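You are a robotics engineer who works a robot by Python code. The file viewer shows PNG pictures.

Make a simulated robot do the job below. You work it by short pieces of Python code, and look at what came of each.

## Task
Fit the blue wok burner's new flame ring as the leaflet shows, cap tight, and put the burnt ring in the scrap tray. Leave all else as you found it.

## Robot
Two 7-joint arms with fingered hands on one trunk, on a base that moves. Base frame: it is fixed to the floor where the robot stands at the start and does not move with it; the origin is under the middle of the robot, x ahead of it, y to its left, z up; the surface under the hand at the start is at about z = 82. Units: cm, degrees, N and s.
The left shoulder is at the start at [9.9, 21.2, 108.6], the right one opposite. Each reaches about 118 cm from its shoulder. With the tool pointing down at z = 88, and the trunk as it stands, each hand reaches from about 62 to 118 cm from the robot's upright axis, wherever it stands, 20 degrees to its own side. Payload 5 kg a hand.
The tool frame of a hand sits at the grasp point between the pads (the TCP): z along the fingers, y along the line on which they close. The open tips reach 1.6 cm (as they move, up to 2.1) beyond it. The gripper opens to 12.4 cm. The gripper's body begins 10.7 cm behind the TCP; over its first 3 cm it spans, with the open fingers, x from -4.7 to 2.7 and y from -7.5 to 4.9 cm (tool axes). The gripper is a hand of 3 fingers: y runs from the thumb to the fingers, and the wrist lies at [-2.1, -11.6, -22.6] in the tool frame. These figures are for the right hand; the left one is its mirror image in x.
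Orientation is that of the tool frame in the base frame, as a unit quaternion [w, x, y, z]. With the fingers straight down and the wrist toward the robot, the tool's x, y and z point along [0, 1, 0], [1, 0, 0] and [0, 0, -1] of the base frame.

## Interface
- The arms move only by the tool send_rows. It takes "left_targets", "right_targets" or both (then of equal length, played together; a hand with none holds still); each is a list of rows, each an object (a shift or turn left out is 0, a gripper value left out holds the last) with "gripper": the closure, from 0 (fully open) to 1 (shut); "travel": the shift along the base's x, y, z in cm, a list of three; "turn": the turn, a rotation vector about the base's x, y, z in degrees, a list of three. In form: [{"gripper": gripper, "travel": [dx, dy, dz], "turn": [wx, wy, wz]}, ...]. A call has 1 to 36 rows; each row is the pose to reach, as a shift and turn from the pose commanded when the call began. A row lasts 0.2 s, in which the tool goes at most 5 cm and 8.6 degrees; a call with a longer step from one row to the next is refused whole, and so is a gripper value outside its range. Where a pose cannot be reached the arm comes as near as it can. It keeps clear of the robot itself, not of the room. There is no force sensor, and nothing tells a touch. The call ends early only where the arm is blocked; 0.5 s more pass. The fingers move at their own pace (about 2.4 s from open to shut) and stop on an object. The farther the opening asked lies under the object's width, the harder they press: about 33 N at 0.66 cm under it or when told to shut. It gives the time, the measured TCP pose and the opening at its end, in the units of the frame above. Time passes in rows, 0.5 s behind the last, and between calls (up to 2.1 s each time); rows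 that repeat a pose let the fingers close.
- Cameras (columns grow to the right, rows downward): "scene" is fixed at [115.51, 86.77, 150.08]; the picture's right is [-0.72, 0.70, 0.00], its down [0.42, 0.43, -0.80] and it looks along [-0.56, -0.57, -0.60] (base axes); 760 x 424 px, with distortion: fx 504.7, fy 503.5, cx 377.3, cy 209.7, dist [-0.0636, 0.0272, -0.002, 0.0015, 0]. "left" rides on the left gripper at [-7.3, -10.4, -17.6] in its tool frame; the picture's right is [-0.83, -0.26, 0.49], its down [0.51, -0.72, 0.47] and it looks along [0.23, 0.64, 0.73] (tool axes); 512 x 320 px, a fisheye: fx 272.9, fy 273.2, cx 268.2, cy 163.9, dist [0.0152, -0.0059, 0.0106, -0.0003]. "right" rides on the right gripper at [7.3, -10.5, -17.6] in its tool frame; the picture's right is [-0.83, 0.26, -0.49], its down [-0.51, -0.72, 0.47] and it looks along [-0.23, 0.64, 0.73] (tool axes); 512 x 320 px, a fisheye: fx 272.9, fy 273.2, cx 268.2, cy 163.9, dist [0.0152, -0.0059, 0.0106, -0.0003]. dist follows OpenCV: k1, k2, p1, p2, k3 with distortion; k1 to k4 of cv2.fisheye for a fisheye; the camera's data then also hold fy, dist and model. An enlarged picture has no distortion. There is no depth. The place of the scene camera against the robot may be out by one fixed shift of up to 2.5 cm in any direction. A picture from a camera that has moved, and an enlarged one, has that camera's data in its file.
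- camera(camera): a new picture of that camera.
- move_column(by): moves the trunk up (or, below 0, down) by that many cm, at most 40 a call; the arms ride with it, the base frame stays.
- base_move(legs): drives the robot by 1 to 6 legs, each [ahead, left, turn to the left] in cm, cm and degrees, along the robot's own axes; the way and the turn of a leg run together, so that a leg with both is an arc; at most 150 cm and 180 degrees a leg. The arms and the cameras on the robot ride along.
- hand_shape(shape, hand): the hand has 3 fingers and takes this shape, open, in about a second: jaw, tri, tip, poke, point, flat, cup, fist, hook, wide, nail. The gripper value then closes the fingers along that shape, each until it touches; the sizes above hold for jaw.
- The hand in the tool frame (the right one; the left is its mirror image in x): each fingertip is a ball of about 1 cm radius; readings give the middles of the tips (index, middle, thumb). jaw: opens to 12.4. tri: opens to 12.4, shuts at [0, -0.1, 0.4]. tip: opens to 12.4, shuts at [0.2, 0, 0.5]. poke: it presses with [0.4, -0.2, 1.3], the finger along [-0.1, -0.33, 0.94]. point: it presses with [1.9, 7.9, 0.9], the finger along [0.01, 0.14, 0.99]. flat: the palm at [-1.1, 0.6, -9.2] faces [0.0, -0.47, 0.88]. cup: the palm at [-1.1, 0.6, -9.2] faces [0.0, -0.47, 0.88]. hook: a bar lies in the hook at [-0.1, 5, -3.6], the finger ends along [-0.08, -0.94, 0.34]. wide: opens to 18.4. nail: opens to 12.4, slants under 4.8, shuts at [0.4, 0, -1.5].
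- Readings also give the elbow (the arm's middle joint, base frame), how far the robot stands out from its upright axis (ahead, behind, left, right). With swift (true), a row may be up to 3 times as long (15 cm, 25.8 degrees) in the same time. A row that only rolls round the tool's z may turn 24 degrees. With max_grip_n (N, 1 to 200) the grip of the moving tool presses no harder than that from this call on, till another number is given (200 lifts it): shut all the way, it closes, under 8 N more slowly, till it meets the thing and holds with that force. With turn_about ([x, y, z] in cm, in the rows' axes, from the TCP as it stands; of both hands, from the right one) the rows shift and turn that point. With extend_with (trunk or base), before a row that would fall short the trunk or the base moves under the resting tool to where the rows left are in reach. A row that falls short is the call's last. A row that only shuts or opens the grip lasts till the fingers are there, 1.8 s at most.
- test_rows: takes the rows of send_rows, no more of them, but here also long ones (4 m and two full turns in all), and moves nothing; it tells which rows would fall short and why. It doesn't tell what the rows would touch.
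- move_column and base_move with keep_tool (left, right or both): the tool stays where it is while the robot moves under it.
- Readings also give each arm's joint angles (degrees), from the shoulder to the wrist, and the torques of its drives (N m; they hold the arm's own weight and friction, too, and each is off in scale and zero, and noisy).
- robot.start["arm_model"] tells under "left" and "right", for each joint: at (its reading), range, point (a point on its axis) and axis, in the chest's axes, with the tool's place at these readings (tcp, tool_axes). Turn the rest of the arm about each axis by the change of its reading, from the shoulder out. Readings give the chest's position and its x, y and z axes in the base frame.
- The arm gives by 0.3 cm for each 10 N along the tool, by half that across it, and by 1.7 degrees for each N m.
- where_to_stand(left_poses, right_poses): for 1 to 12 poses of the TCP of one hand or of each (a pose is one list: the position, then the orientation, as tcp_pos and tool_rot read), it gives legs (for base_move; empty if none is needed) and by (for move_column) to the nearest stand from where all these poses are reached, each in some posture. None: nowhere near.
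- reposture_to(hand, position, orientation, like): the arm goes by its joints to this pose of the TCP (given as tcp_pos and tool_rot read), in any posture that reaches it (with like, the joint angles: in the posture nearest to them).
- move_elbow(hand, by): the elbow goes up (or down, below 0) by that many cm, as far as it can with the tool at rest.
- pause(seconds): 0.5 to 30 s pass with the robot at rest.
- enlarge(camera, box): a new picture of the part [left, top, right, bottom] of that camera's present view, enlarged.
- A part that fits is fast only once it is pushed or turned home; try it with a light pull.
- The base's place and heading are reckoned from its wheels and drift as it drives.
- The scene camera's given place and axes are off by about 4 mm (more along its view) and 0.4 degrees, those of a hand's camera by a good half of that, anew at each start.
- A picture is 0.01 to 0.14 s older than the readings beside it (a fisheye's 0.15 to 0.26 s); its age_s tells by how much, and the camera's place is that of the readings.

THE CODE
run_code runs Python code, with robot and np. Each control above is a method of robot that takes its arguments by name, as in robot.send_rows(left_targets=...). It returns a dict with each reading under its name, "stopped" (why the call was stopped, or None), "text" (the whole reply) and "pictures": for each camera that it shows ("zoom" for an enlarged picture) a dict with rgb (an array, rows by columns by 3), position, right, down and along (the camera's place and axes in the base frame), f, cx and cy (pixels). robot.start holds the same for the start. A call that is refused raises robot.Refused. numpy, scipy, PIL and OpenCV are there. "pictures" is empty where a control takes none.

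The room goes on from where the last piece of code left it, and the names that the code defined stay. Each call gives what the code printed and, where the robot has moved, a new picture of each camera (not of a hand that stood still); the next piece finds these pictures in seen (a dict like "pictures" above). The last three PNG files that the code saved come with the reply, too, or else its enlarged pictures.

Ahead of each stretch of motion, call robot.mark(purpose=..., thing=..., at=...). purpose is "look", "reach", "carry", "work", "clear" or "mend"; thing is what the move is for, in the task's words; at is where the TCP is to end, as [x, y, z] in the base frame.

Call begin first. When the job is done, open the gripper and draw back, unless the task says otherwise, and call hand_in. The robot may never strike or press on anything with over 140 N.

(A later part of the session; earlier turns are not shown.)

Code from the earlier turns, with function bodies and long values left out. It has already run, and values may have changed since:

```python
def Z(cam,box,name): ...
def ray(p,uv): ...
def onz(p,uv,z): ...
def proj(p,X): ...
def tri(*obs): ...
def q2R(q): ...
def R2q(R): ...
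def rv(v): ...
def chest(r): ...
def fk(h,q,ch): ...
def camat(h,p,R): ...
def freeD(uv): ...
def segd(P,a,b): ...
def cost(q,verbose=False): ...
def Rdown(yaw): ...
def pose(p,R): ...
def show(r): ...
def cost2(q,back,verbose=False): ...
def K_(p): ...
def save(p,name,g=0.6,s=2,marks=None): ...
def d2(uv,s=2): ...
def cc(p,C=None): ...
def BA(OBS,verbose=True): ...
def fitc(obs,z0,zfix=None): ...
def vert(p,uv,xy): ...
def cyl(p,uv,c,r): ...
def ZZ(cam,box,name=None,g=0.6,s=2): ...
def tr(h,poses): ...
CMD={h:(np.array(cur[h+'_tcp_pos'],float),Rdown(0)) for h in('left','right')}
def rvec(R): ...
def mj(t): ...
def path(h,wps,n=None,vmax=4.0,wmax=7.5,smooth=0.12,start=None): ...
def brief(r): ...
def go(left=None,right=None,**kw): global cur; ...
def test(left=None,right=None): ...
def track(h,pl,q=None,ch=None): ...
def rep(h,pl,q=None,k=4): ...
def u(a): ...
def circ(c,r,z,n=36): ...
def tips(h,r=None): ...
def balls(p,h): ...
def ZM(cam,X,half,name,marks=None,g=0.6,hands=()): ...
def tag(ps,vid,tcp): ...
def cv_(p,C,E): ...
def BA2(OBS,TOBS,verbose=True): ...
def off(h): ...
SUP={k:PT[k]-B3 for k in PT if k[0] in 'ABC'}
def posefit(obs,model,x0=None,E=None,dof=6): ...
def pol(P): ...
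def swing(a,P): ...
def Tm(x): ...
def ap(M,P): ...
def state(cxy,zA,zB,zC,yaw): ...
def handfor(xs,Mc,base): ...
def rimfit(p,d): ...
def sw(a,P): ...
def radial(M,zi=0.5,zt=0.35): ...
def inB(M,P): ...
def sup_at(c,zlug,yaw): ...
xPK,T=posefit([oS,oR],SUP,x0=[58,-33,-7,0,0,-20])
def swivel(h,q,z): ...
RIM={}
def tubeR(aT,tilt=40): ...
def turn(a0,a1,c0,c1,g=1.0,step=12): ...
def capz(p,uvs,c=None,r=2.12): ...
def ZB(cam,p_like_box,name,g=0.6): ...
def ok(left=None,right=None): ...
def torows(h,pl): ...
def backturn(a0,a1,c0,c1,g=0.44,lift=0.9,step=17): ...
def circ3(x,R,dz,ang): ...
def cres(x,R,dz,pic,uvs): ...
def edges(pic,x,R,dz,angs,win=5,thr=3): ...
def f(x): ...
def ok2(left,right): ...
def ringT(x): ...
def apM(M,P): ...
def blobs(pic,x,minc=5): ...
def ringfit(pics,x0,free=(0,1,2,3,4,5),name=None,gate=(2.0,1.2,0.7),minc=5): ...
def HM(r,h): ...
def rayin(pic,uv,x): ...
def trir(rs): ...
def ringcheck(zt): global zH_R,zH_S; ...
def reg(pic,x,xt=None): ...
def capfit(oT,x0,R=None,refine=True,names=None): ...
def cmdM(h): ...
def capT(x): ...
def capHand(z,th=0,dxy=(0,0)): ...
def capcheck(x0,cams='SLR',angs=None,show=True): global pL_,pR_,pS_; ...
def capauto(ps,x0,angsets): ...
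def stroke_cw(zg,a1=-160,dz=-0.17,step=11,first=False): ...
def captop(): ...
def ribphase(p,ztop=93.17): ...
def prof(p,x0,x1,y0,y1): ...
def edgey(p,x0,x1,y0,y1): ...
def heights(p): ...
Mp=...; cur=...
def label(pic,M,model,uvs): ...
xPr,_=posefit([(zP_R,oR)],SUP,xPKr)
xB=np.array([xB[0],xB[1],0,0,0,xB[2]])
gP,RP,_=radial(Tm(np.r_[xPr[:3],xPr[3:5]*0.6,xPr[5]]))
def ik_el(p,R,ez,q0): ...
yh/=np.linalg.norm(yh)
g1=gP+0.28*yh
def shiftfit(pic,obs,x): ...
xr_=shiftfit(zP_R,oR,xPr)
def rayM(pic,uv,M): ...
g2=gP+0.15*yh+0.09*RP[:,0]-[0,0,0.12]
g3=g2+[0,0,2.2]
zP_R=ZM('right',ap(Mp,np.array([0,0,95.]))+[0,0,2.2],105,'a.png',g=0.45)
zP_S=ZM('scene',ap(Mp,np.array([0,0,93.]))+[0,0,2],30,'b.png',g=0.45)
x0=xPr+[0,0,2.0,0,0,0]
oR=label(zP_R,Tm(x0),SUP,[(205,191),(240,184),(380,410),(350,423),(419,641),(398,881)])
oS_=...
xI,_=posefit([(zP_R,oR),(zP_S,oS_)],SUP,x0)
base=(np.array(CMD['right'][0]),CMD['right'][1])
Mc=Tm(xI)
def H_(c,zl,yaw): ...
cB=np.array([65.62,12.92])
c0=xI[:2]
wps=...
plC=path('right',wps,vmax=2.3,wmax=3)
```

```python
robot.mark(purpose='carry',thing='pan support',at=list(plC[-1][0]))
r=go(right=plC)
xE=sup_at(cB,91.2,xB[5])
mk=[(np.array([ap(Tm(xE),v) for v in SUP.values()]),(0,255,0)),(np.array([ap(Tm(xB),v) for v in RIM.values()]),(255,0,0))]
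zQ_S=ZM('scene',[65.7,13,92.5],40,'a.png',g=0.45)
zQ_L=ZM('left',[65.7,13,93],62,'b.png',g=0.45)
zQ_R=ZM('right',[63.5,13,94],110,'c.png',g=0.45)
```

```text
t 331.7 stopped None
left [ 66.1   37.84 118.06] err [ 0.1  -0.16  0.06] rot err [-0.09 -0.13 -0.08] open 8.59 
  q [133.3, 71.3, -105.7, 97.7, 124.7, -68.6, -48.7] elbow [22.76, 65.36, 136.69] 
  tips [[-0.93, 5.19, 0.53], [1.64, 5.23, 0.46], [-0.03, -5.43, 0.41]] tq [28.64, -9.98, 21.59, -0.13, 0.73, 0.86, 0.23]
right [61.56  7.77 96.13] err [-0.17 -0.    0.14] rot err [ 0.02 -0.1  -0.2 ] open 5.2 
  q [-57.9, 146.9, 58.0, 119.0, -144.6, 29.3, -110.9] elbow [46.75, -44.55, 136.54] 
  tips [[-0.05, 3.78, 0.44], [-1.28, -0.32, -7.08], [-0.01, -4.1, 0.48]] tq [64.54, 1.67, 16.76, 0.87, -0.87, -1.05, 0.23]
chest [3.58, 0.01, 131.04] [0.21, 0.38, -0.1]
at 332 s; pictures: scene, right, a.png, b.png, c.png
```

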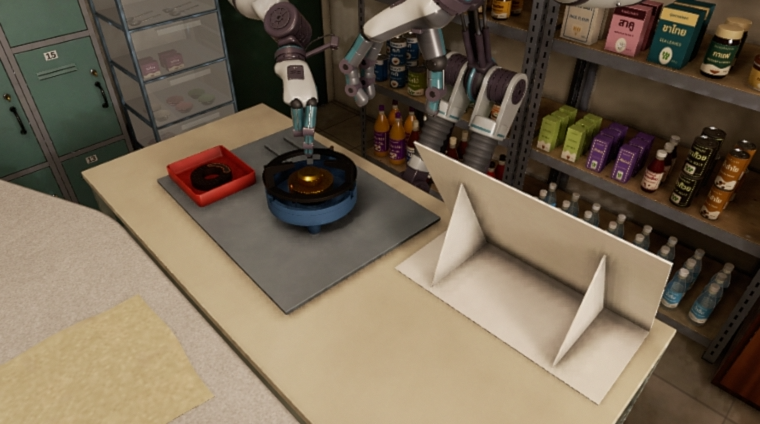

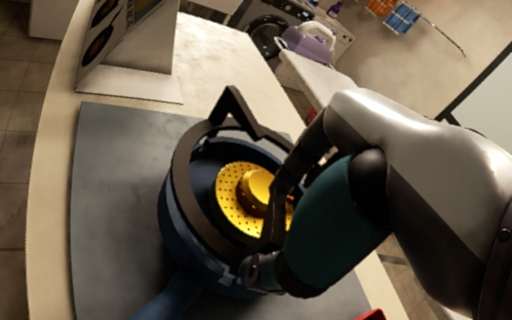

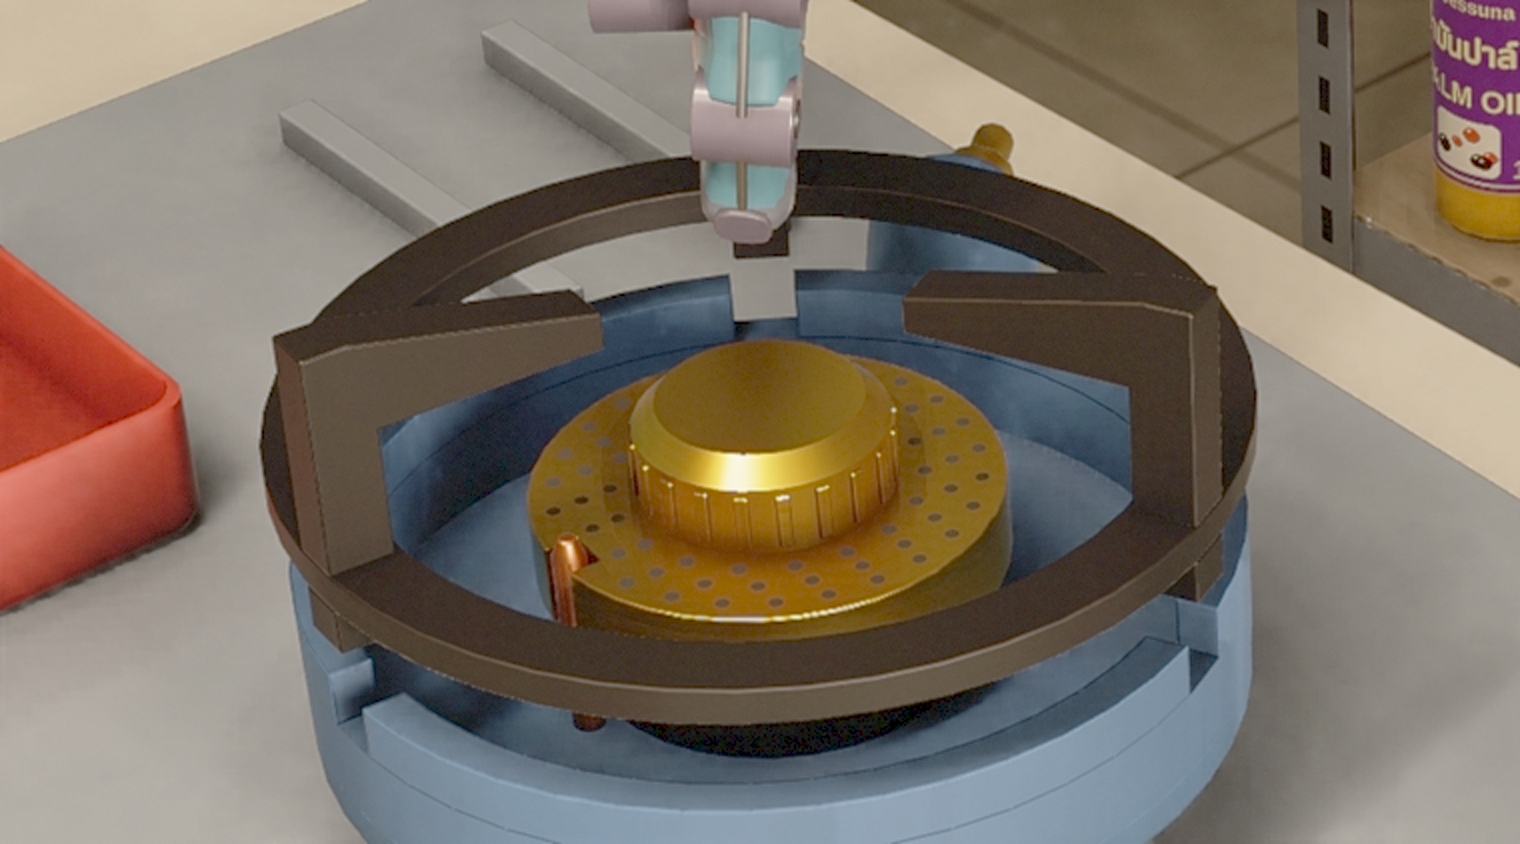

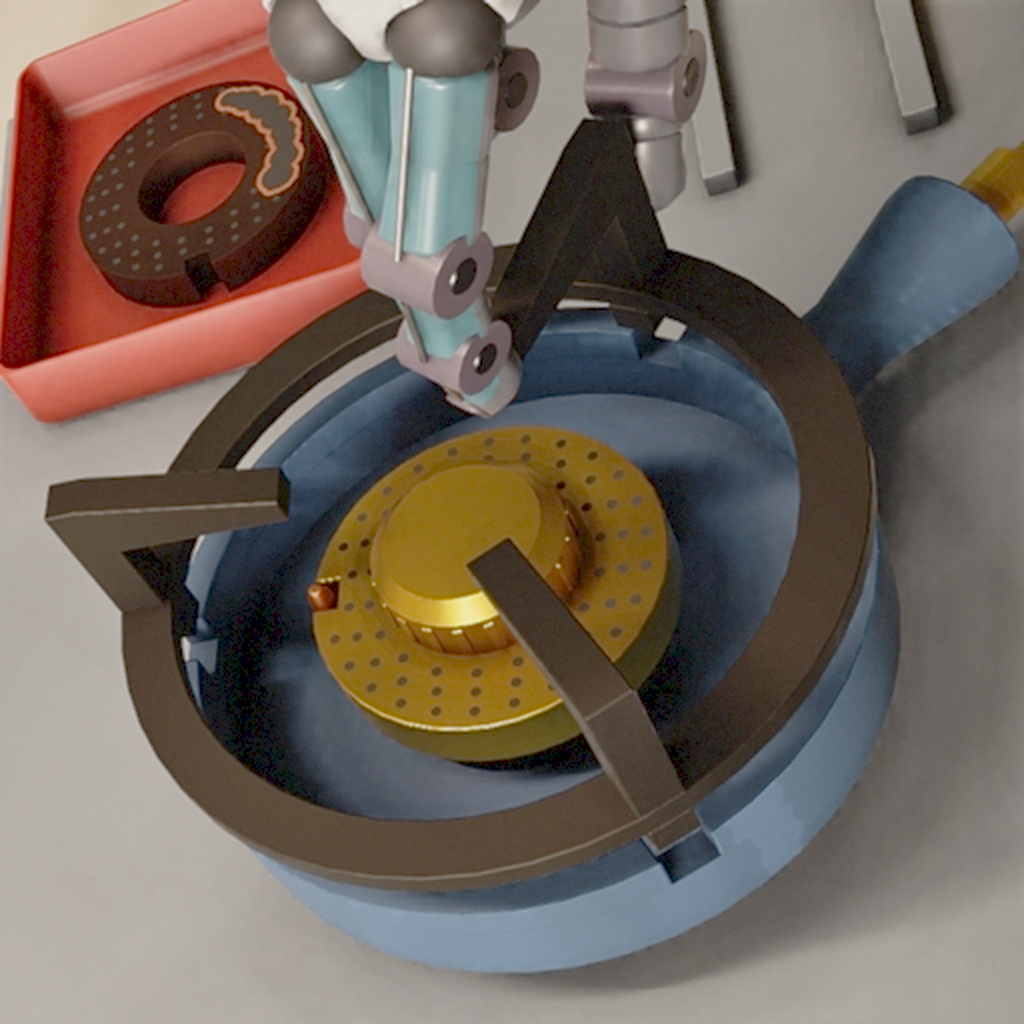

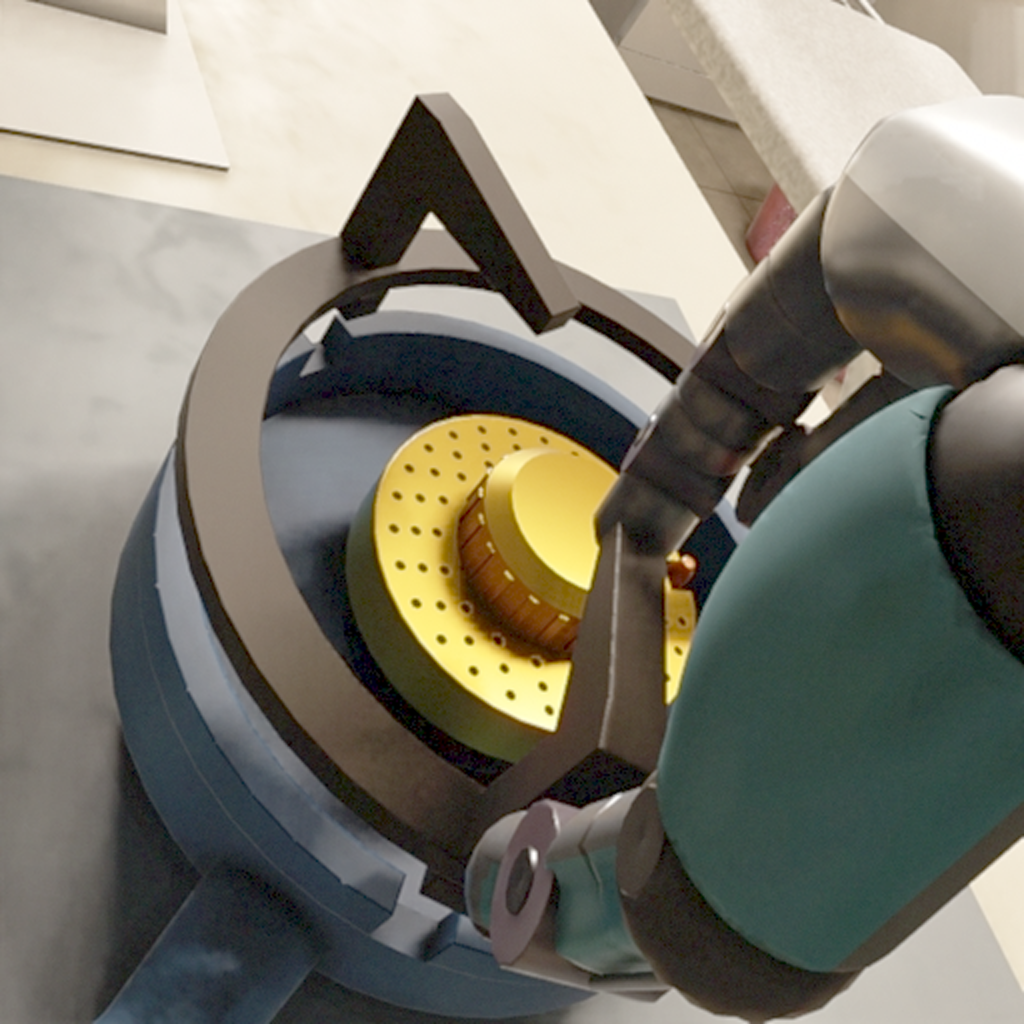

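```python
xS=ringfit([zQ_S],[65.6,12.9,91.1,0,0,-8.8],free=(0,1,5),minc=3,gate=(3,2,1))
xL=ringfit([zQ_L],xS,free=(0,1,2,5),minc=3,gate=(3,2,1))
zQ_R2=ZM('right',[65.6,13,91],50,'c.png')
xR=ringfit([zQ_R2],xS,free=(0,1,2,5),minc=3,gate=(4,2,1),name=['c.png'])
pS_,pL_,pR_=reg(zQ_S,xS,xS),reg(zQ_L,xL,xS),reg(zQ_R,xR,xS)
sS=label(pS_,Tm(xE),SUP,[(273,338),(298,362),(572,290),(600,314),(903,299),(928,270),(1190,314),(1217,288)])
sL=label(pL_,Tm(xE),SUP,[(49,487),(47,517),(278,468),(276,501),(467,565),(507,539),(586,720),(636,690),(582,121),(627,120)])
sR=label(pR_,Tm(xE),SUP,[(416,97),(447,93),(581,306),(552,316),(600,750),(618,523)])
print(sS,sL,sR)
xF,_=posefit([(pS_,sS),(pL_,sL),(pR_,sR)],SUP,xE)
rS_=label(pS_,Tm(xB),RIM,[(330,676),(371,660),(363,711),(405,694),(729,274),(733,296),(794,269),(796,292),(1176,597),(1217,606),(1147,640),(1187,649),(568,538)])
rL_=label(pL_,Tm(xB),RIM,[(656,857),(721,854),(700,828),(640,839),(193,640),(632,327),(678,342),(316,592)][:1]+[(316,592)])
print(rS_,rL_)
xB2,_=posefit([(pS_,rS_)],RIM,xB,dof=3)
mk=[(np.array([ap(Tm(xF),v) for v in SUP.values()]),(0,255,0)),(np.array([ap(Tm(np.r_[xB2[:2],0,0,0,xB2[2]]),v) for v in RIM.values()]),(255,0,0))]
save(pS_,'a.png',.45,2,mk);save(pL_,'b.png',.45,2,mk);save(pR_,'c.png',.45,2,mk)
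```

```text
ring [65.57 12.85 91.1   0.    0.   -8.77] n [47] rms 0.025
ring [65.65 13.16 91.45  0.    0.   -8.62] n [50] rms 0.012
ring [65.53 12.74 91.26  0.    0.   -8.72] n [34] rms 0.013
{'A2': (273, 338), 'A1': (298, 362), 'A4': (572, 290), 'A3': (600, 314), 'C3': (903, 299), 'C4': (928, 270), 'C1': (1190, 314), 'C2': (1217, 288)} {'A2': (49, 487), 'A1': (47, 517), 'A4': (278, 468), 'A3': (276, 501), 'C3': (467, 565), 'C4': (507, 539), 'C1': (586, 720), 'C2': (636, 690), 'B1': (582, 121), 'B2': (627, 120)} {'C2': (416, 97), 'C1': (447, 93), 'C3': (581, 306), 'C4': (552, 316), 'B2': (600, 750), 'B4': (618, 523)}
fit [65.57 13.03  2.16 -0.11 -0.26 -0.87] max res 0.141
{'A-o': (330, 676), 'A-i': (371, 660), 'A+o': (363, 711), 'A+i': (405, 694), 'B+o': (729, 274), 'B+i': (733, 296), 'B-o': (794, 269), 'B-i': (796, 292), 'C+i': (1176, 597), 'C+o': (1217, 606), 'C-i': (1147, 640), 'C-o': (1187, 649), 'pin': (568, 538)} {'C-o': (656, 857), 'pin': (316, 592)}
fit [65.62 12.95 -0.69] max res 0.103
at 332 s; pictures: a.png, b.png, c.png
```

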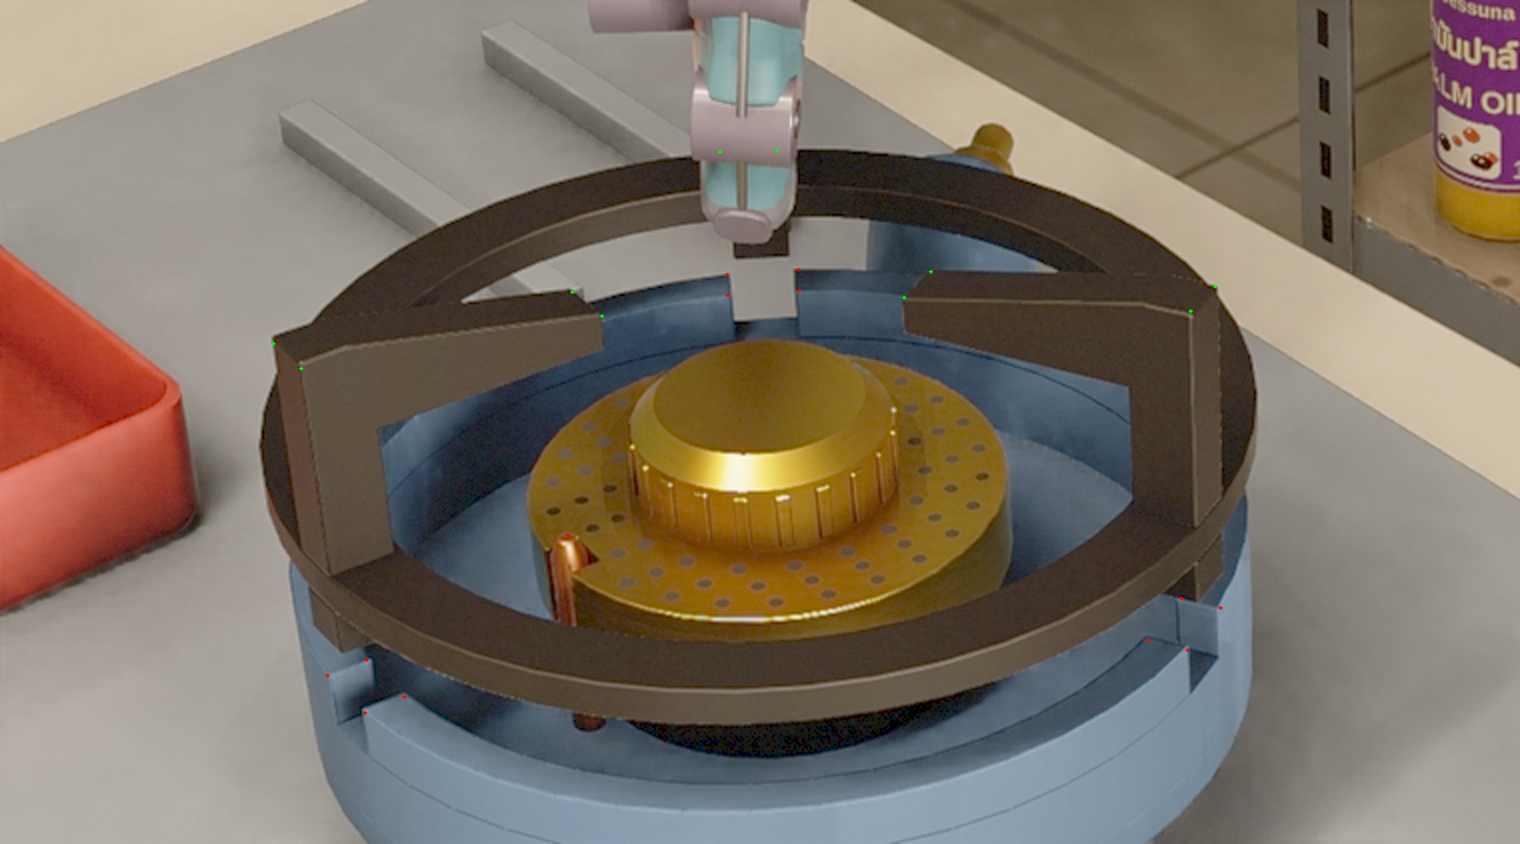

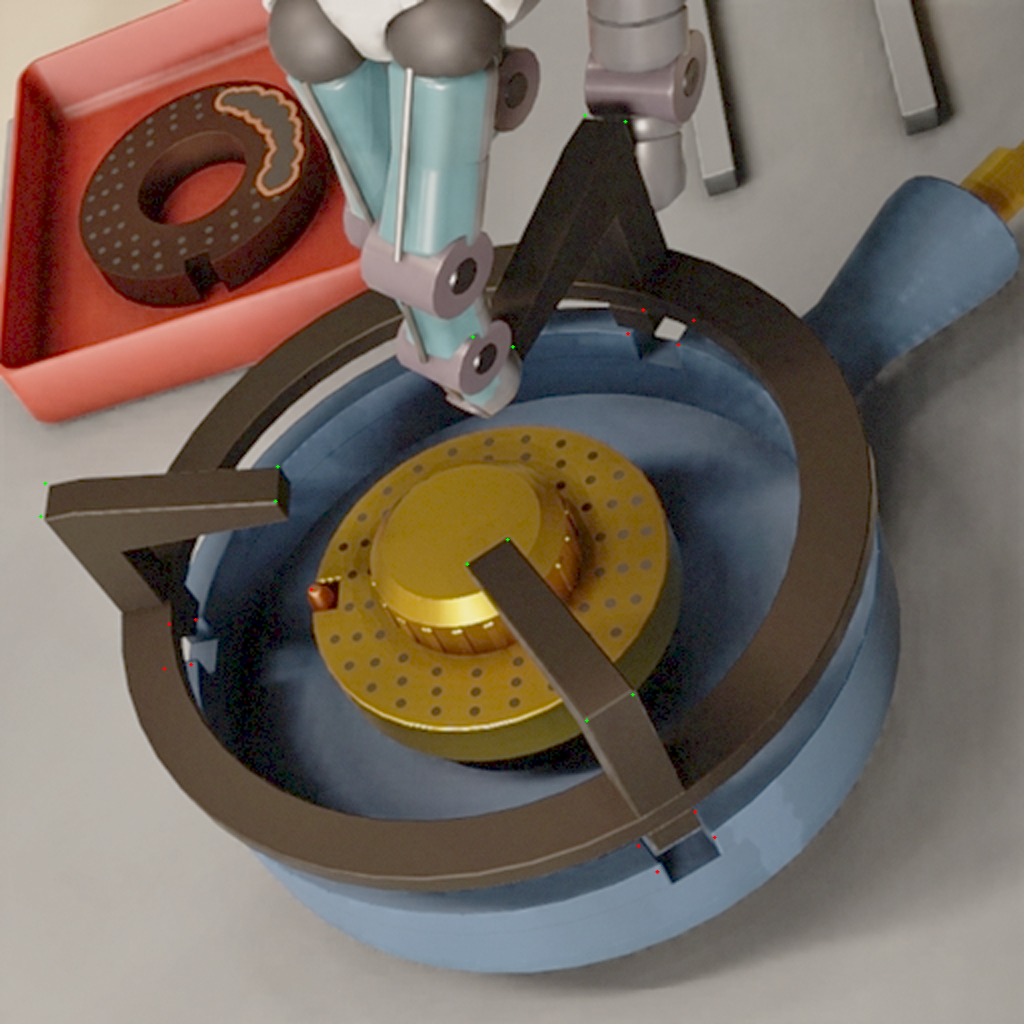

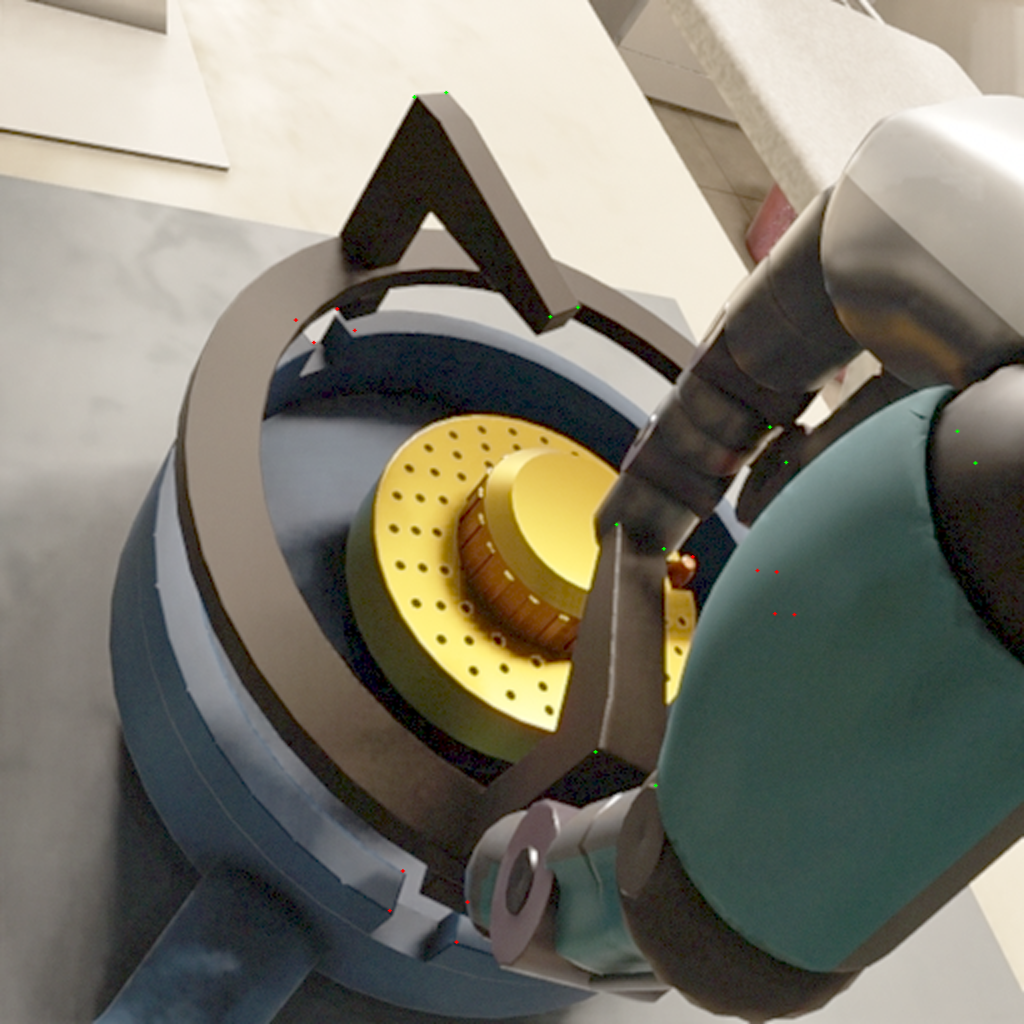

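```python
base=(np.array(CMD['right'][0]),CMD['right'][1]);Mc=Tm(xF)
cB=np.array([65.6,12.91]);yB=-0.73
pl=[H_(cB,z_,yB)+(1.0,) for z_ in (91.15,90.9,90.6,90.35,90.22)]
print(ok(right=pl+[H_(cB,z_,yB)+(1.0,) for z_ in (89.6,88.8)]))
robot.mark(purpose='carry',thing='pan support',at=list(H_(cB,89.1,yB)[0]))
r=go(right=pl)
zQ_S=ZM('scene',[65.7,13,91.5],36,'a.png',g=0.45)
zQ_L=ZM('left',[65.7,13,92],60,'b.png',g=0.45)
zQ_R=ZM('right',[63.5,13,93],110,'c.png',g=0.45)
```

```text
right 7 every row is in reach
True
t 333.6 stopped None
left [ 66.08  37.82 118.07] err [ 0.08 -0.18  0.07] rot err [-0.09 -0.13 -0.08] open 8.59 
  q [133.3, 71.3, -105.8, 97.6, 124.7, -68.6, -48.7] elbow [22.76, 65.36, 136.69] 
  tips [[-0.93, 5.19, 0.53], [1.64, 5.23, 0.46], [-0.03, -5.43, 0.41]] tq [28.47, -10.04, 21.54, 0.67, 0.66, 0.85, 0.42]
right [61.65  7.57 95.07] err [-0.13 -0.06  0.12] rot err [ 0.05  0.07 -0.3 ] open 5.2 
  q [-59.1, 146.9, 57.7, 118.3, -145.8, 28.7, -110.5] elbow [46.6, -44.74, 135.48] 
  tips [[-0.05, 3.78, 0.44], [-1.28, -0.32, -7.08], [-0.01, -4.1, 0.48]] tq [63.68, 1.07, 16.43, 0.49, -0.84, -1.03, 0.08]
chest [3.54, -0.0, 131.08] [0.21, 0.38, -0.1]
at 334 s; pictures: scene, right, a.png, b.png, c.png
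```

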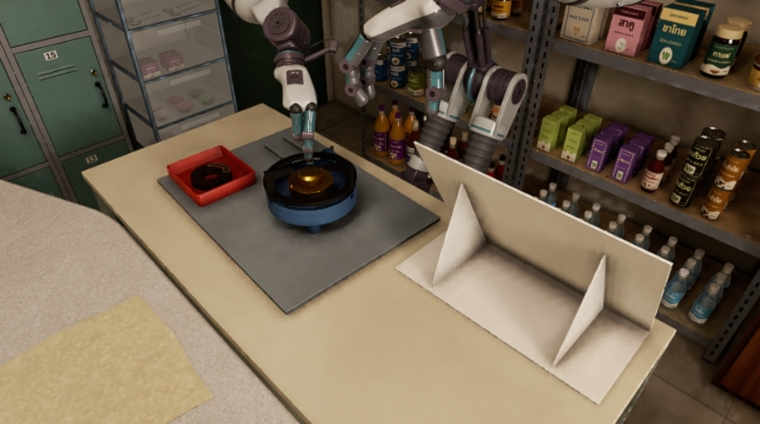

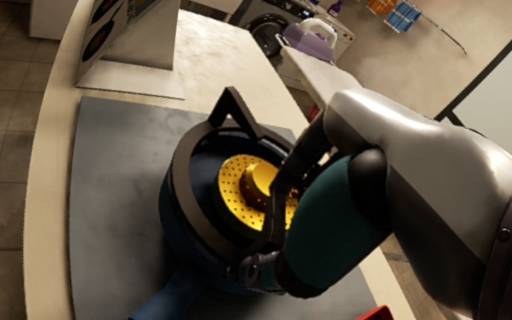

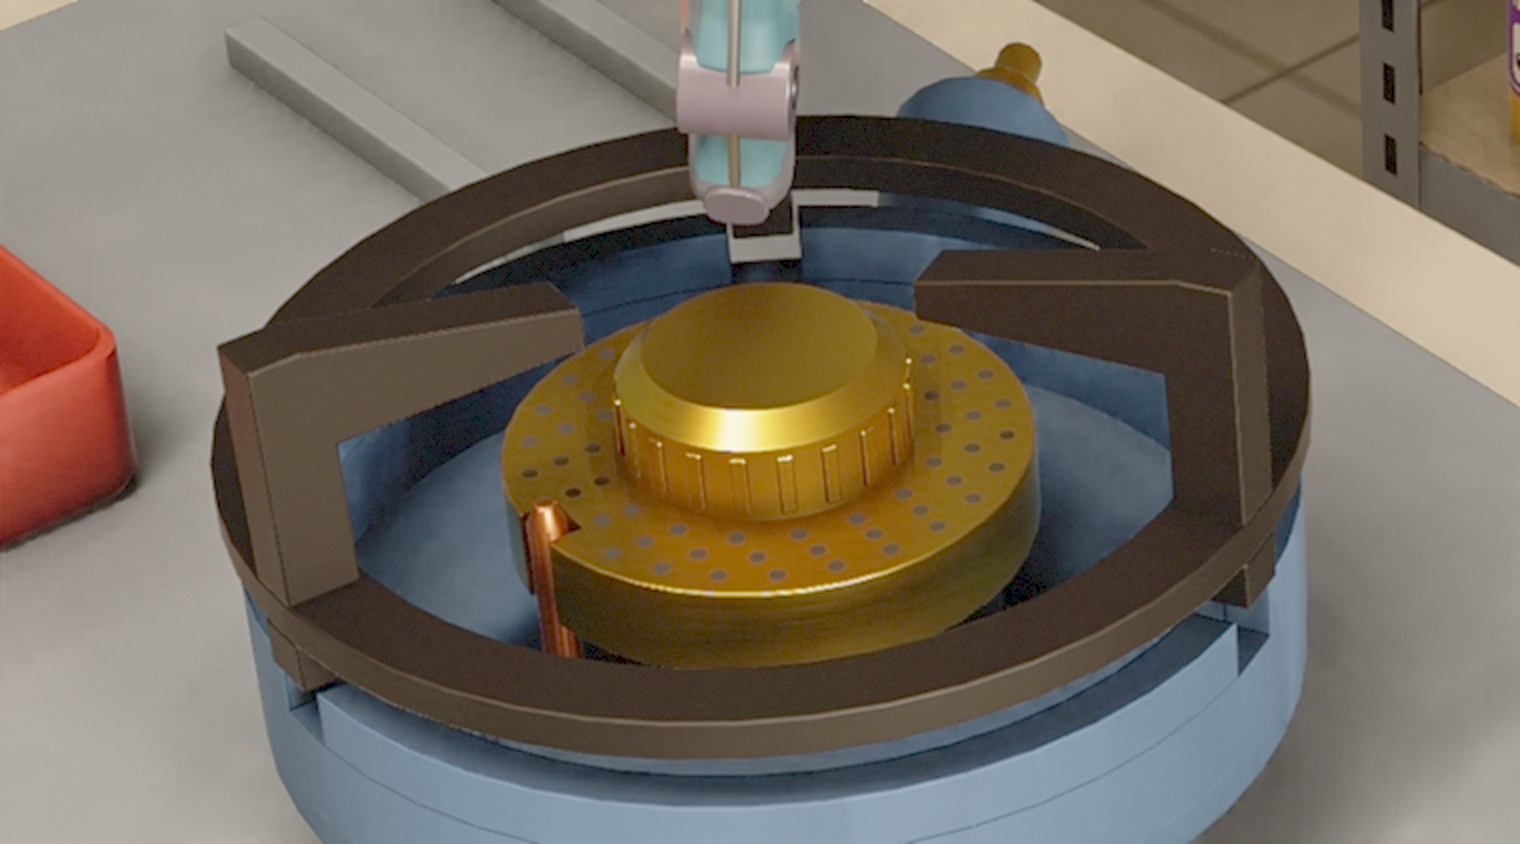

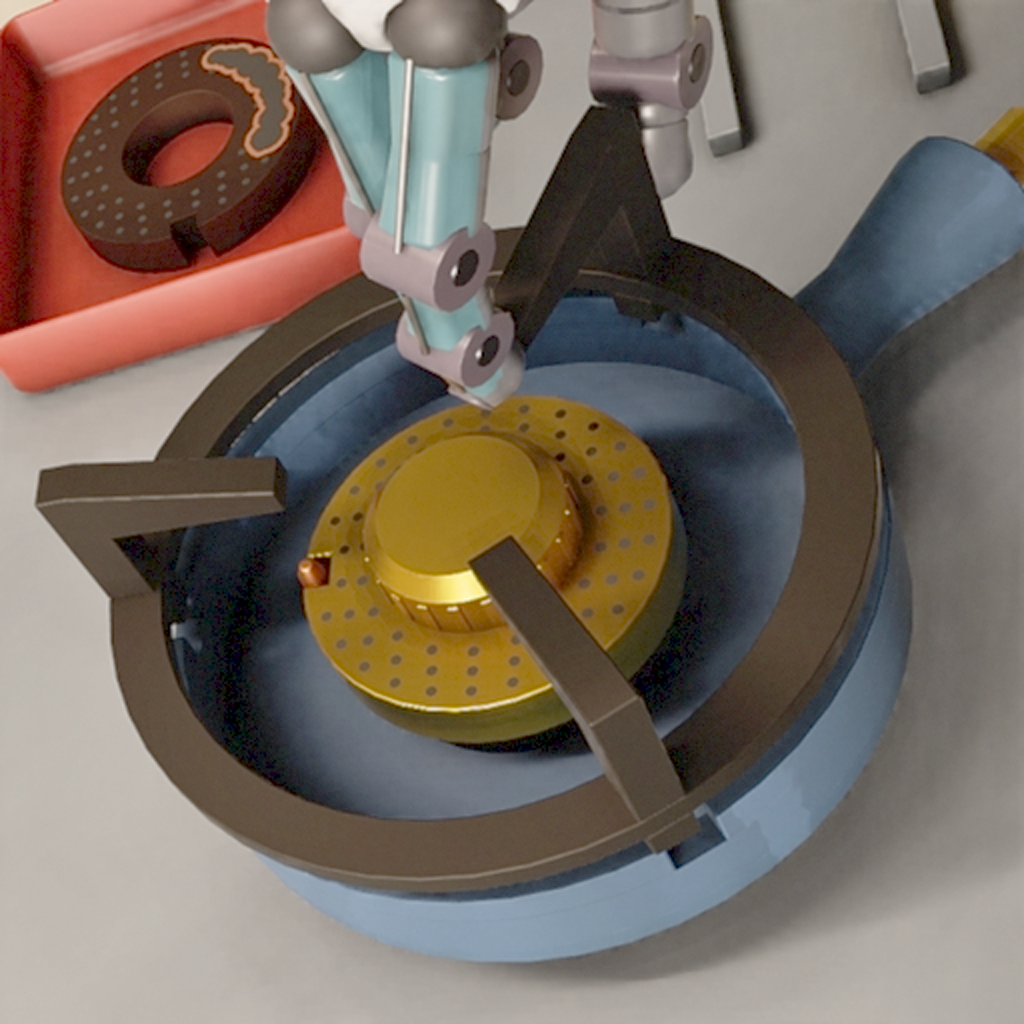

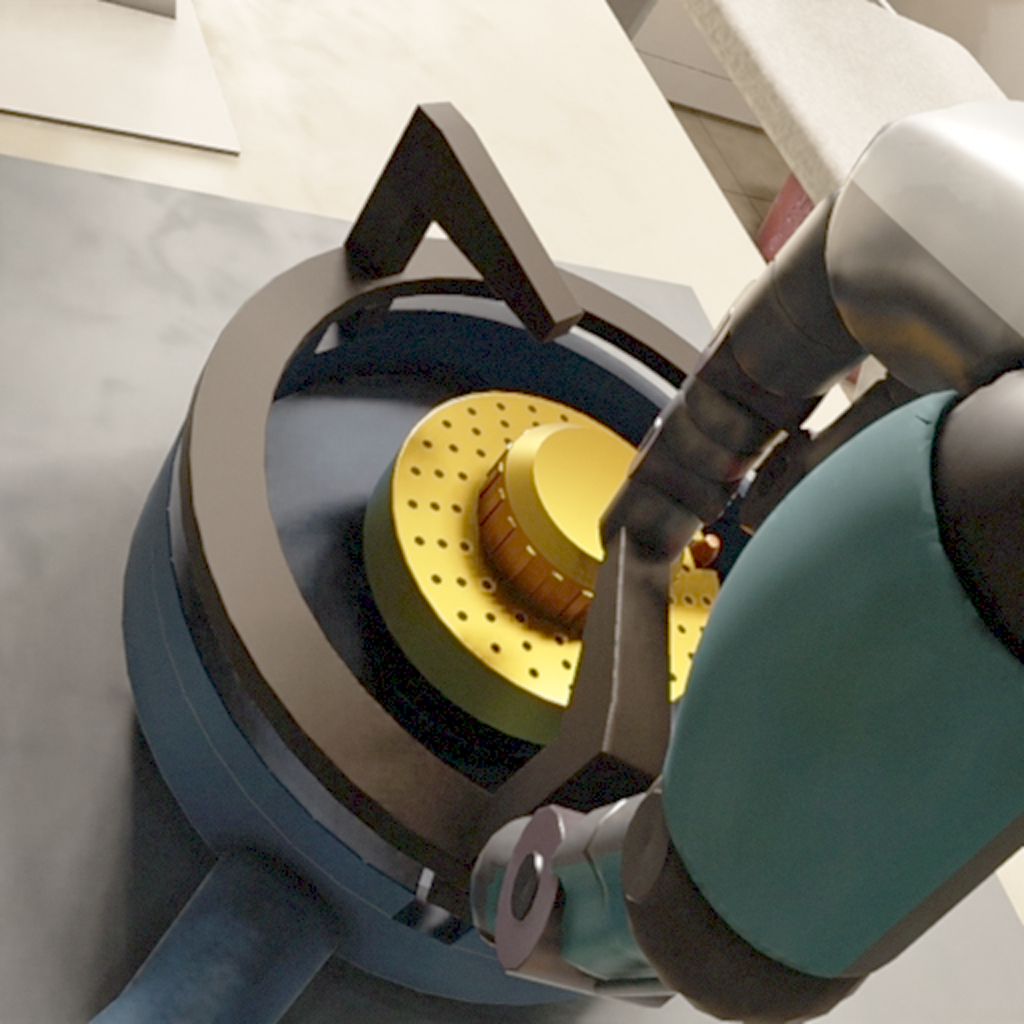

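```python
xS=ringfit([zQ_S],[65.6,12.9,91.1,0,0,-8.8],free=(0,1,5),minc=3,gate=(3,2,1))
xL=ringfit([zQ_L],xS+[0.08,0.3,0.35,0,0,0],free=(0,1,2,5),minc=3,gate=(3,2,1))
zQ_R2=ZM('right',[65.6,13,91],50,'c.png')
xR=ringfit([zQ_R2],xS,free=(0,1,2,5),minc=3,gate=(4,2,1))
pS_,pL_,pR_=reg(zQ_S,xS,xS),reg(zQ_L,xL,xS),reg(zQ_R,xR,xS)
xE=sup_at(cB,90.22,yB)
sS=label(pS_,Tm(xE),SUP,[(217,348),(246,374),(549,281),(580,308),(915,281),(944,251),(1229,293),(1259,262)])
sL=label(pL_,Tm(xE),SUP,[(40,470),(37,502),(276,457),(274,490),(470,562),(511,536),(589,727),(640,695),(590,108),(636,107)])
sR=label(pR_,Tm(xE),SUP,[(419,105),(451,102),(584,313),(556,323),(604,753),(622,529)])
xF,_=posefit([(pS_,sS),(pL_,sL),(pR_,sR)],SUP,xE)
z=ZM('scene',ap(Tm(xB),np.array([9.3,-1.1,90.])),9,'a.png',g=0.45)
z=ZM('left',ap(Tm(xB),np.array([-3.7,8.6,90.])),18,'b.png',g=0.45)
z=ZM('scene',ap(Tm(xB),np.array([-3.7,8.6,90.])),9,'c.png',g=0.45)
```

```text
ring [65.56 12.85 91.1   0.    0.   -8.74] n [48] rms 0.026
ring [65.58 13.14 91.43  0.    0.   -8.62] n [48] rms 0.011
ring [65.64 12.81 91.2   0.    0.   -8.79] n [34] rms 0.019
fit [65.67 12.88  1.09  0.23 -0.11 -0.98] max res 0.162
at 334 s; pictures: a.png, b.png, c.png
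```

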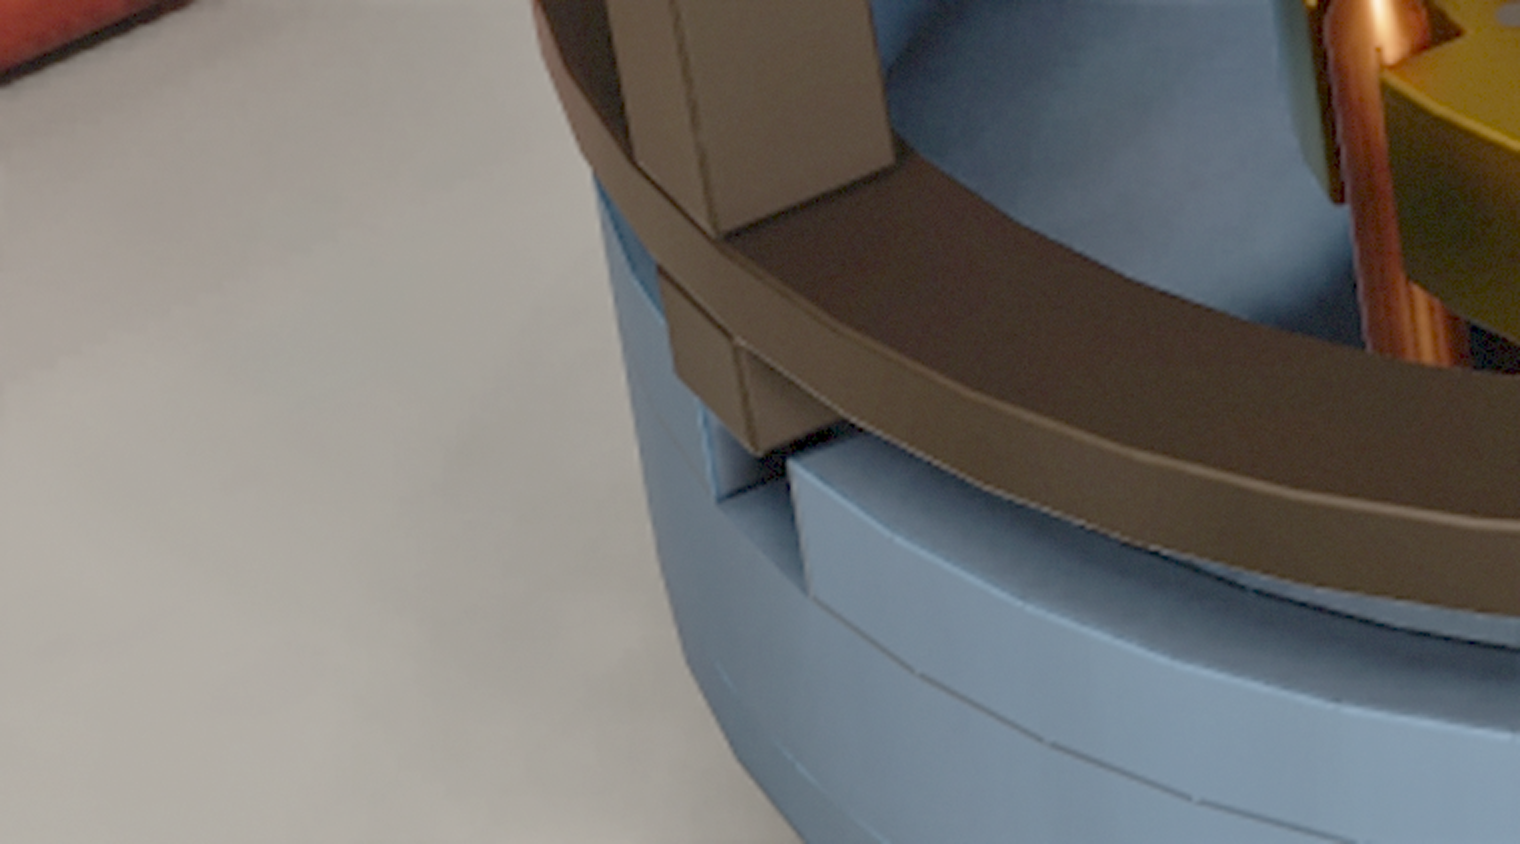

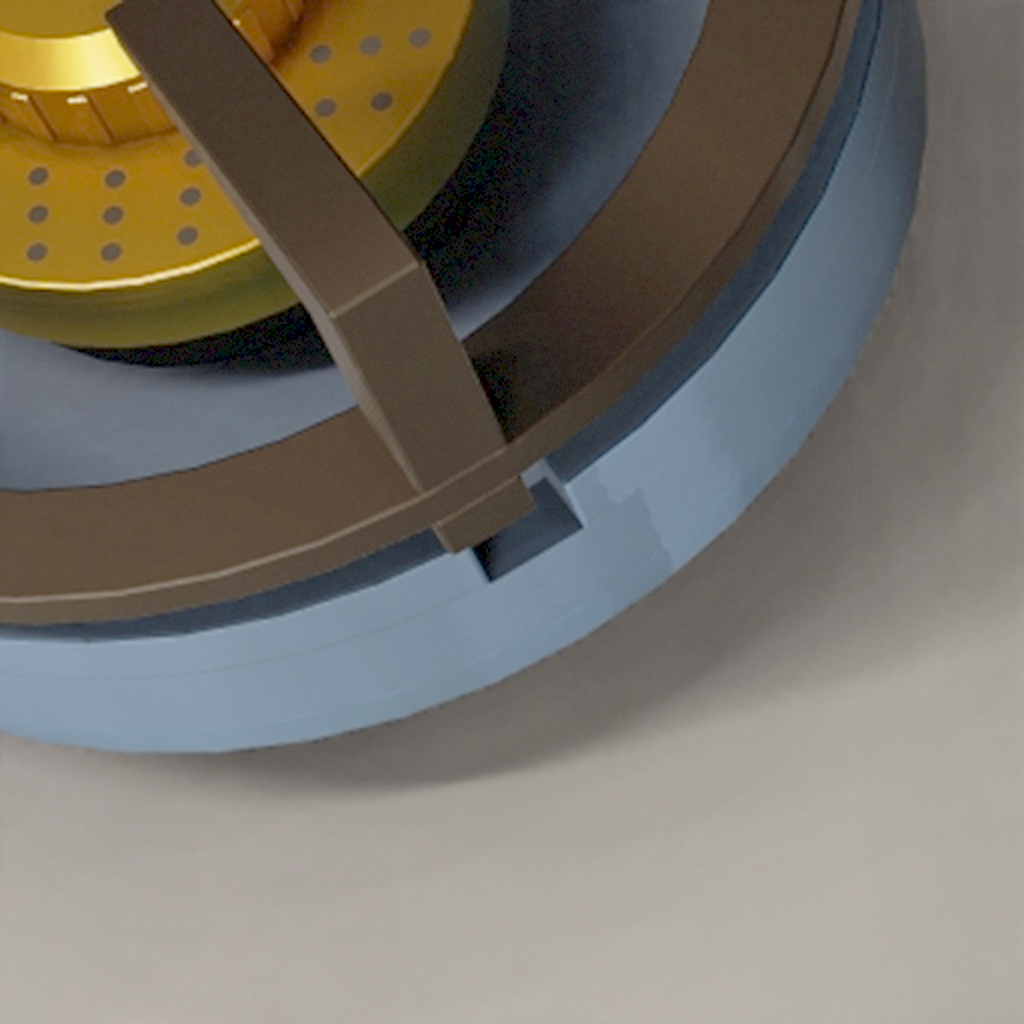

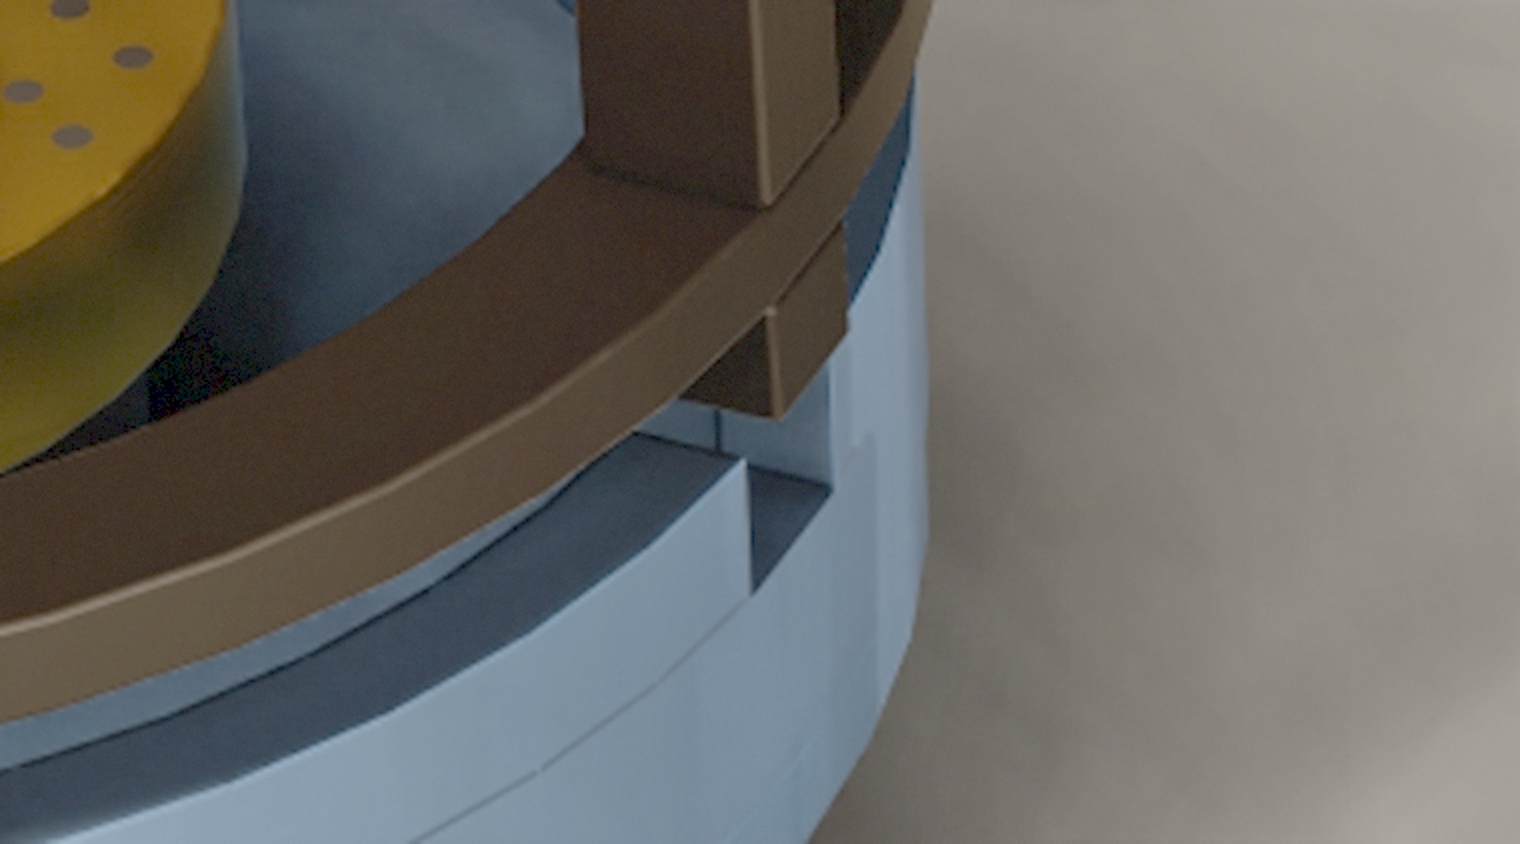

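```python
zcS=reg(z,xS,xS);zcL=reg(ZM('left',ap(Tm(xB),np.array([-3.7,8.6,90.])),18,'b.png',g=0.45),xL,xS)
Mi=np.linalg.inv(Tm(np.r_[65.6,12.91,0,0,0,yB]))
def loc(X,a):
    P=ap(Mi,X);return np.array([P@u(a),P@u(a+90),P[2]])
for nm,s_,l_ in (('lug-',(777,418),(455,552)),('lug+',(848,322),(534,513)),('notch- bottom',(752,597),(490,582)),('notch+ bottom',(832,487),(583,527))):
    X,e=tri((zcS,d2(s_)),(zcL,d2(l_)));print(nm,loc(X,113.4),np.round(e,2))
zaS=reg(ZM('scene',ap(Tm(xB),np.array([9.3,-1.1,90.])),9,'a.png',g=0.45),xS,xS)
for nm,s_,zz in (('lugA-',(676,372),90.15),('lugA+',(757,456),90.15),('notchA- bottom',(720,500),89.13),('notchA+ bottom',(811,597),89.13),('notchA+ top',(788,459),90.13)):
    print(nm,loc(onz(zaS,d2(s_),zz),-6.6))
zbS=reg(ZM('scene',ap(Tm(xB),np.array([-5.5,-7.4,90.])),9,'c.png',g=0.45),xS,xS)
zaL=reg(ZM('left',ap(Tm(xB),np.array([9,-1.1,90.])),18,'b.png',g=0.4),xL,xS)
```

```text
lug- [ 9.88 -0.81 90.68] [0.07 0.07]
lug+ [ 9.99  0.21 90.8 ] [0.02 0.02]
notch- bottom [ 9.53 -0.58 88.88] [0.05 0.05]
notch+ bottom [ 9.54  0.75 88.93] [0.04 0.04]
lugA- [ 9.75 -0.63 90.15]
lugA+ [ 9.77  0.56 90.15]
notchA- bottom [ 9.67 -0.45 89.13]
notchA+ bottom [ 9.69  0.91 89.13]
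notchA+ top [ 9.61  0.7  90.13]
at 334 s; pictures: a.png, c.png, b.png
```

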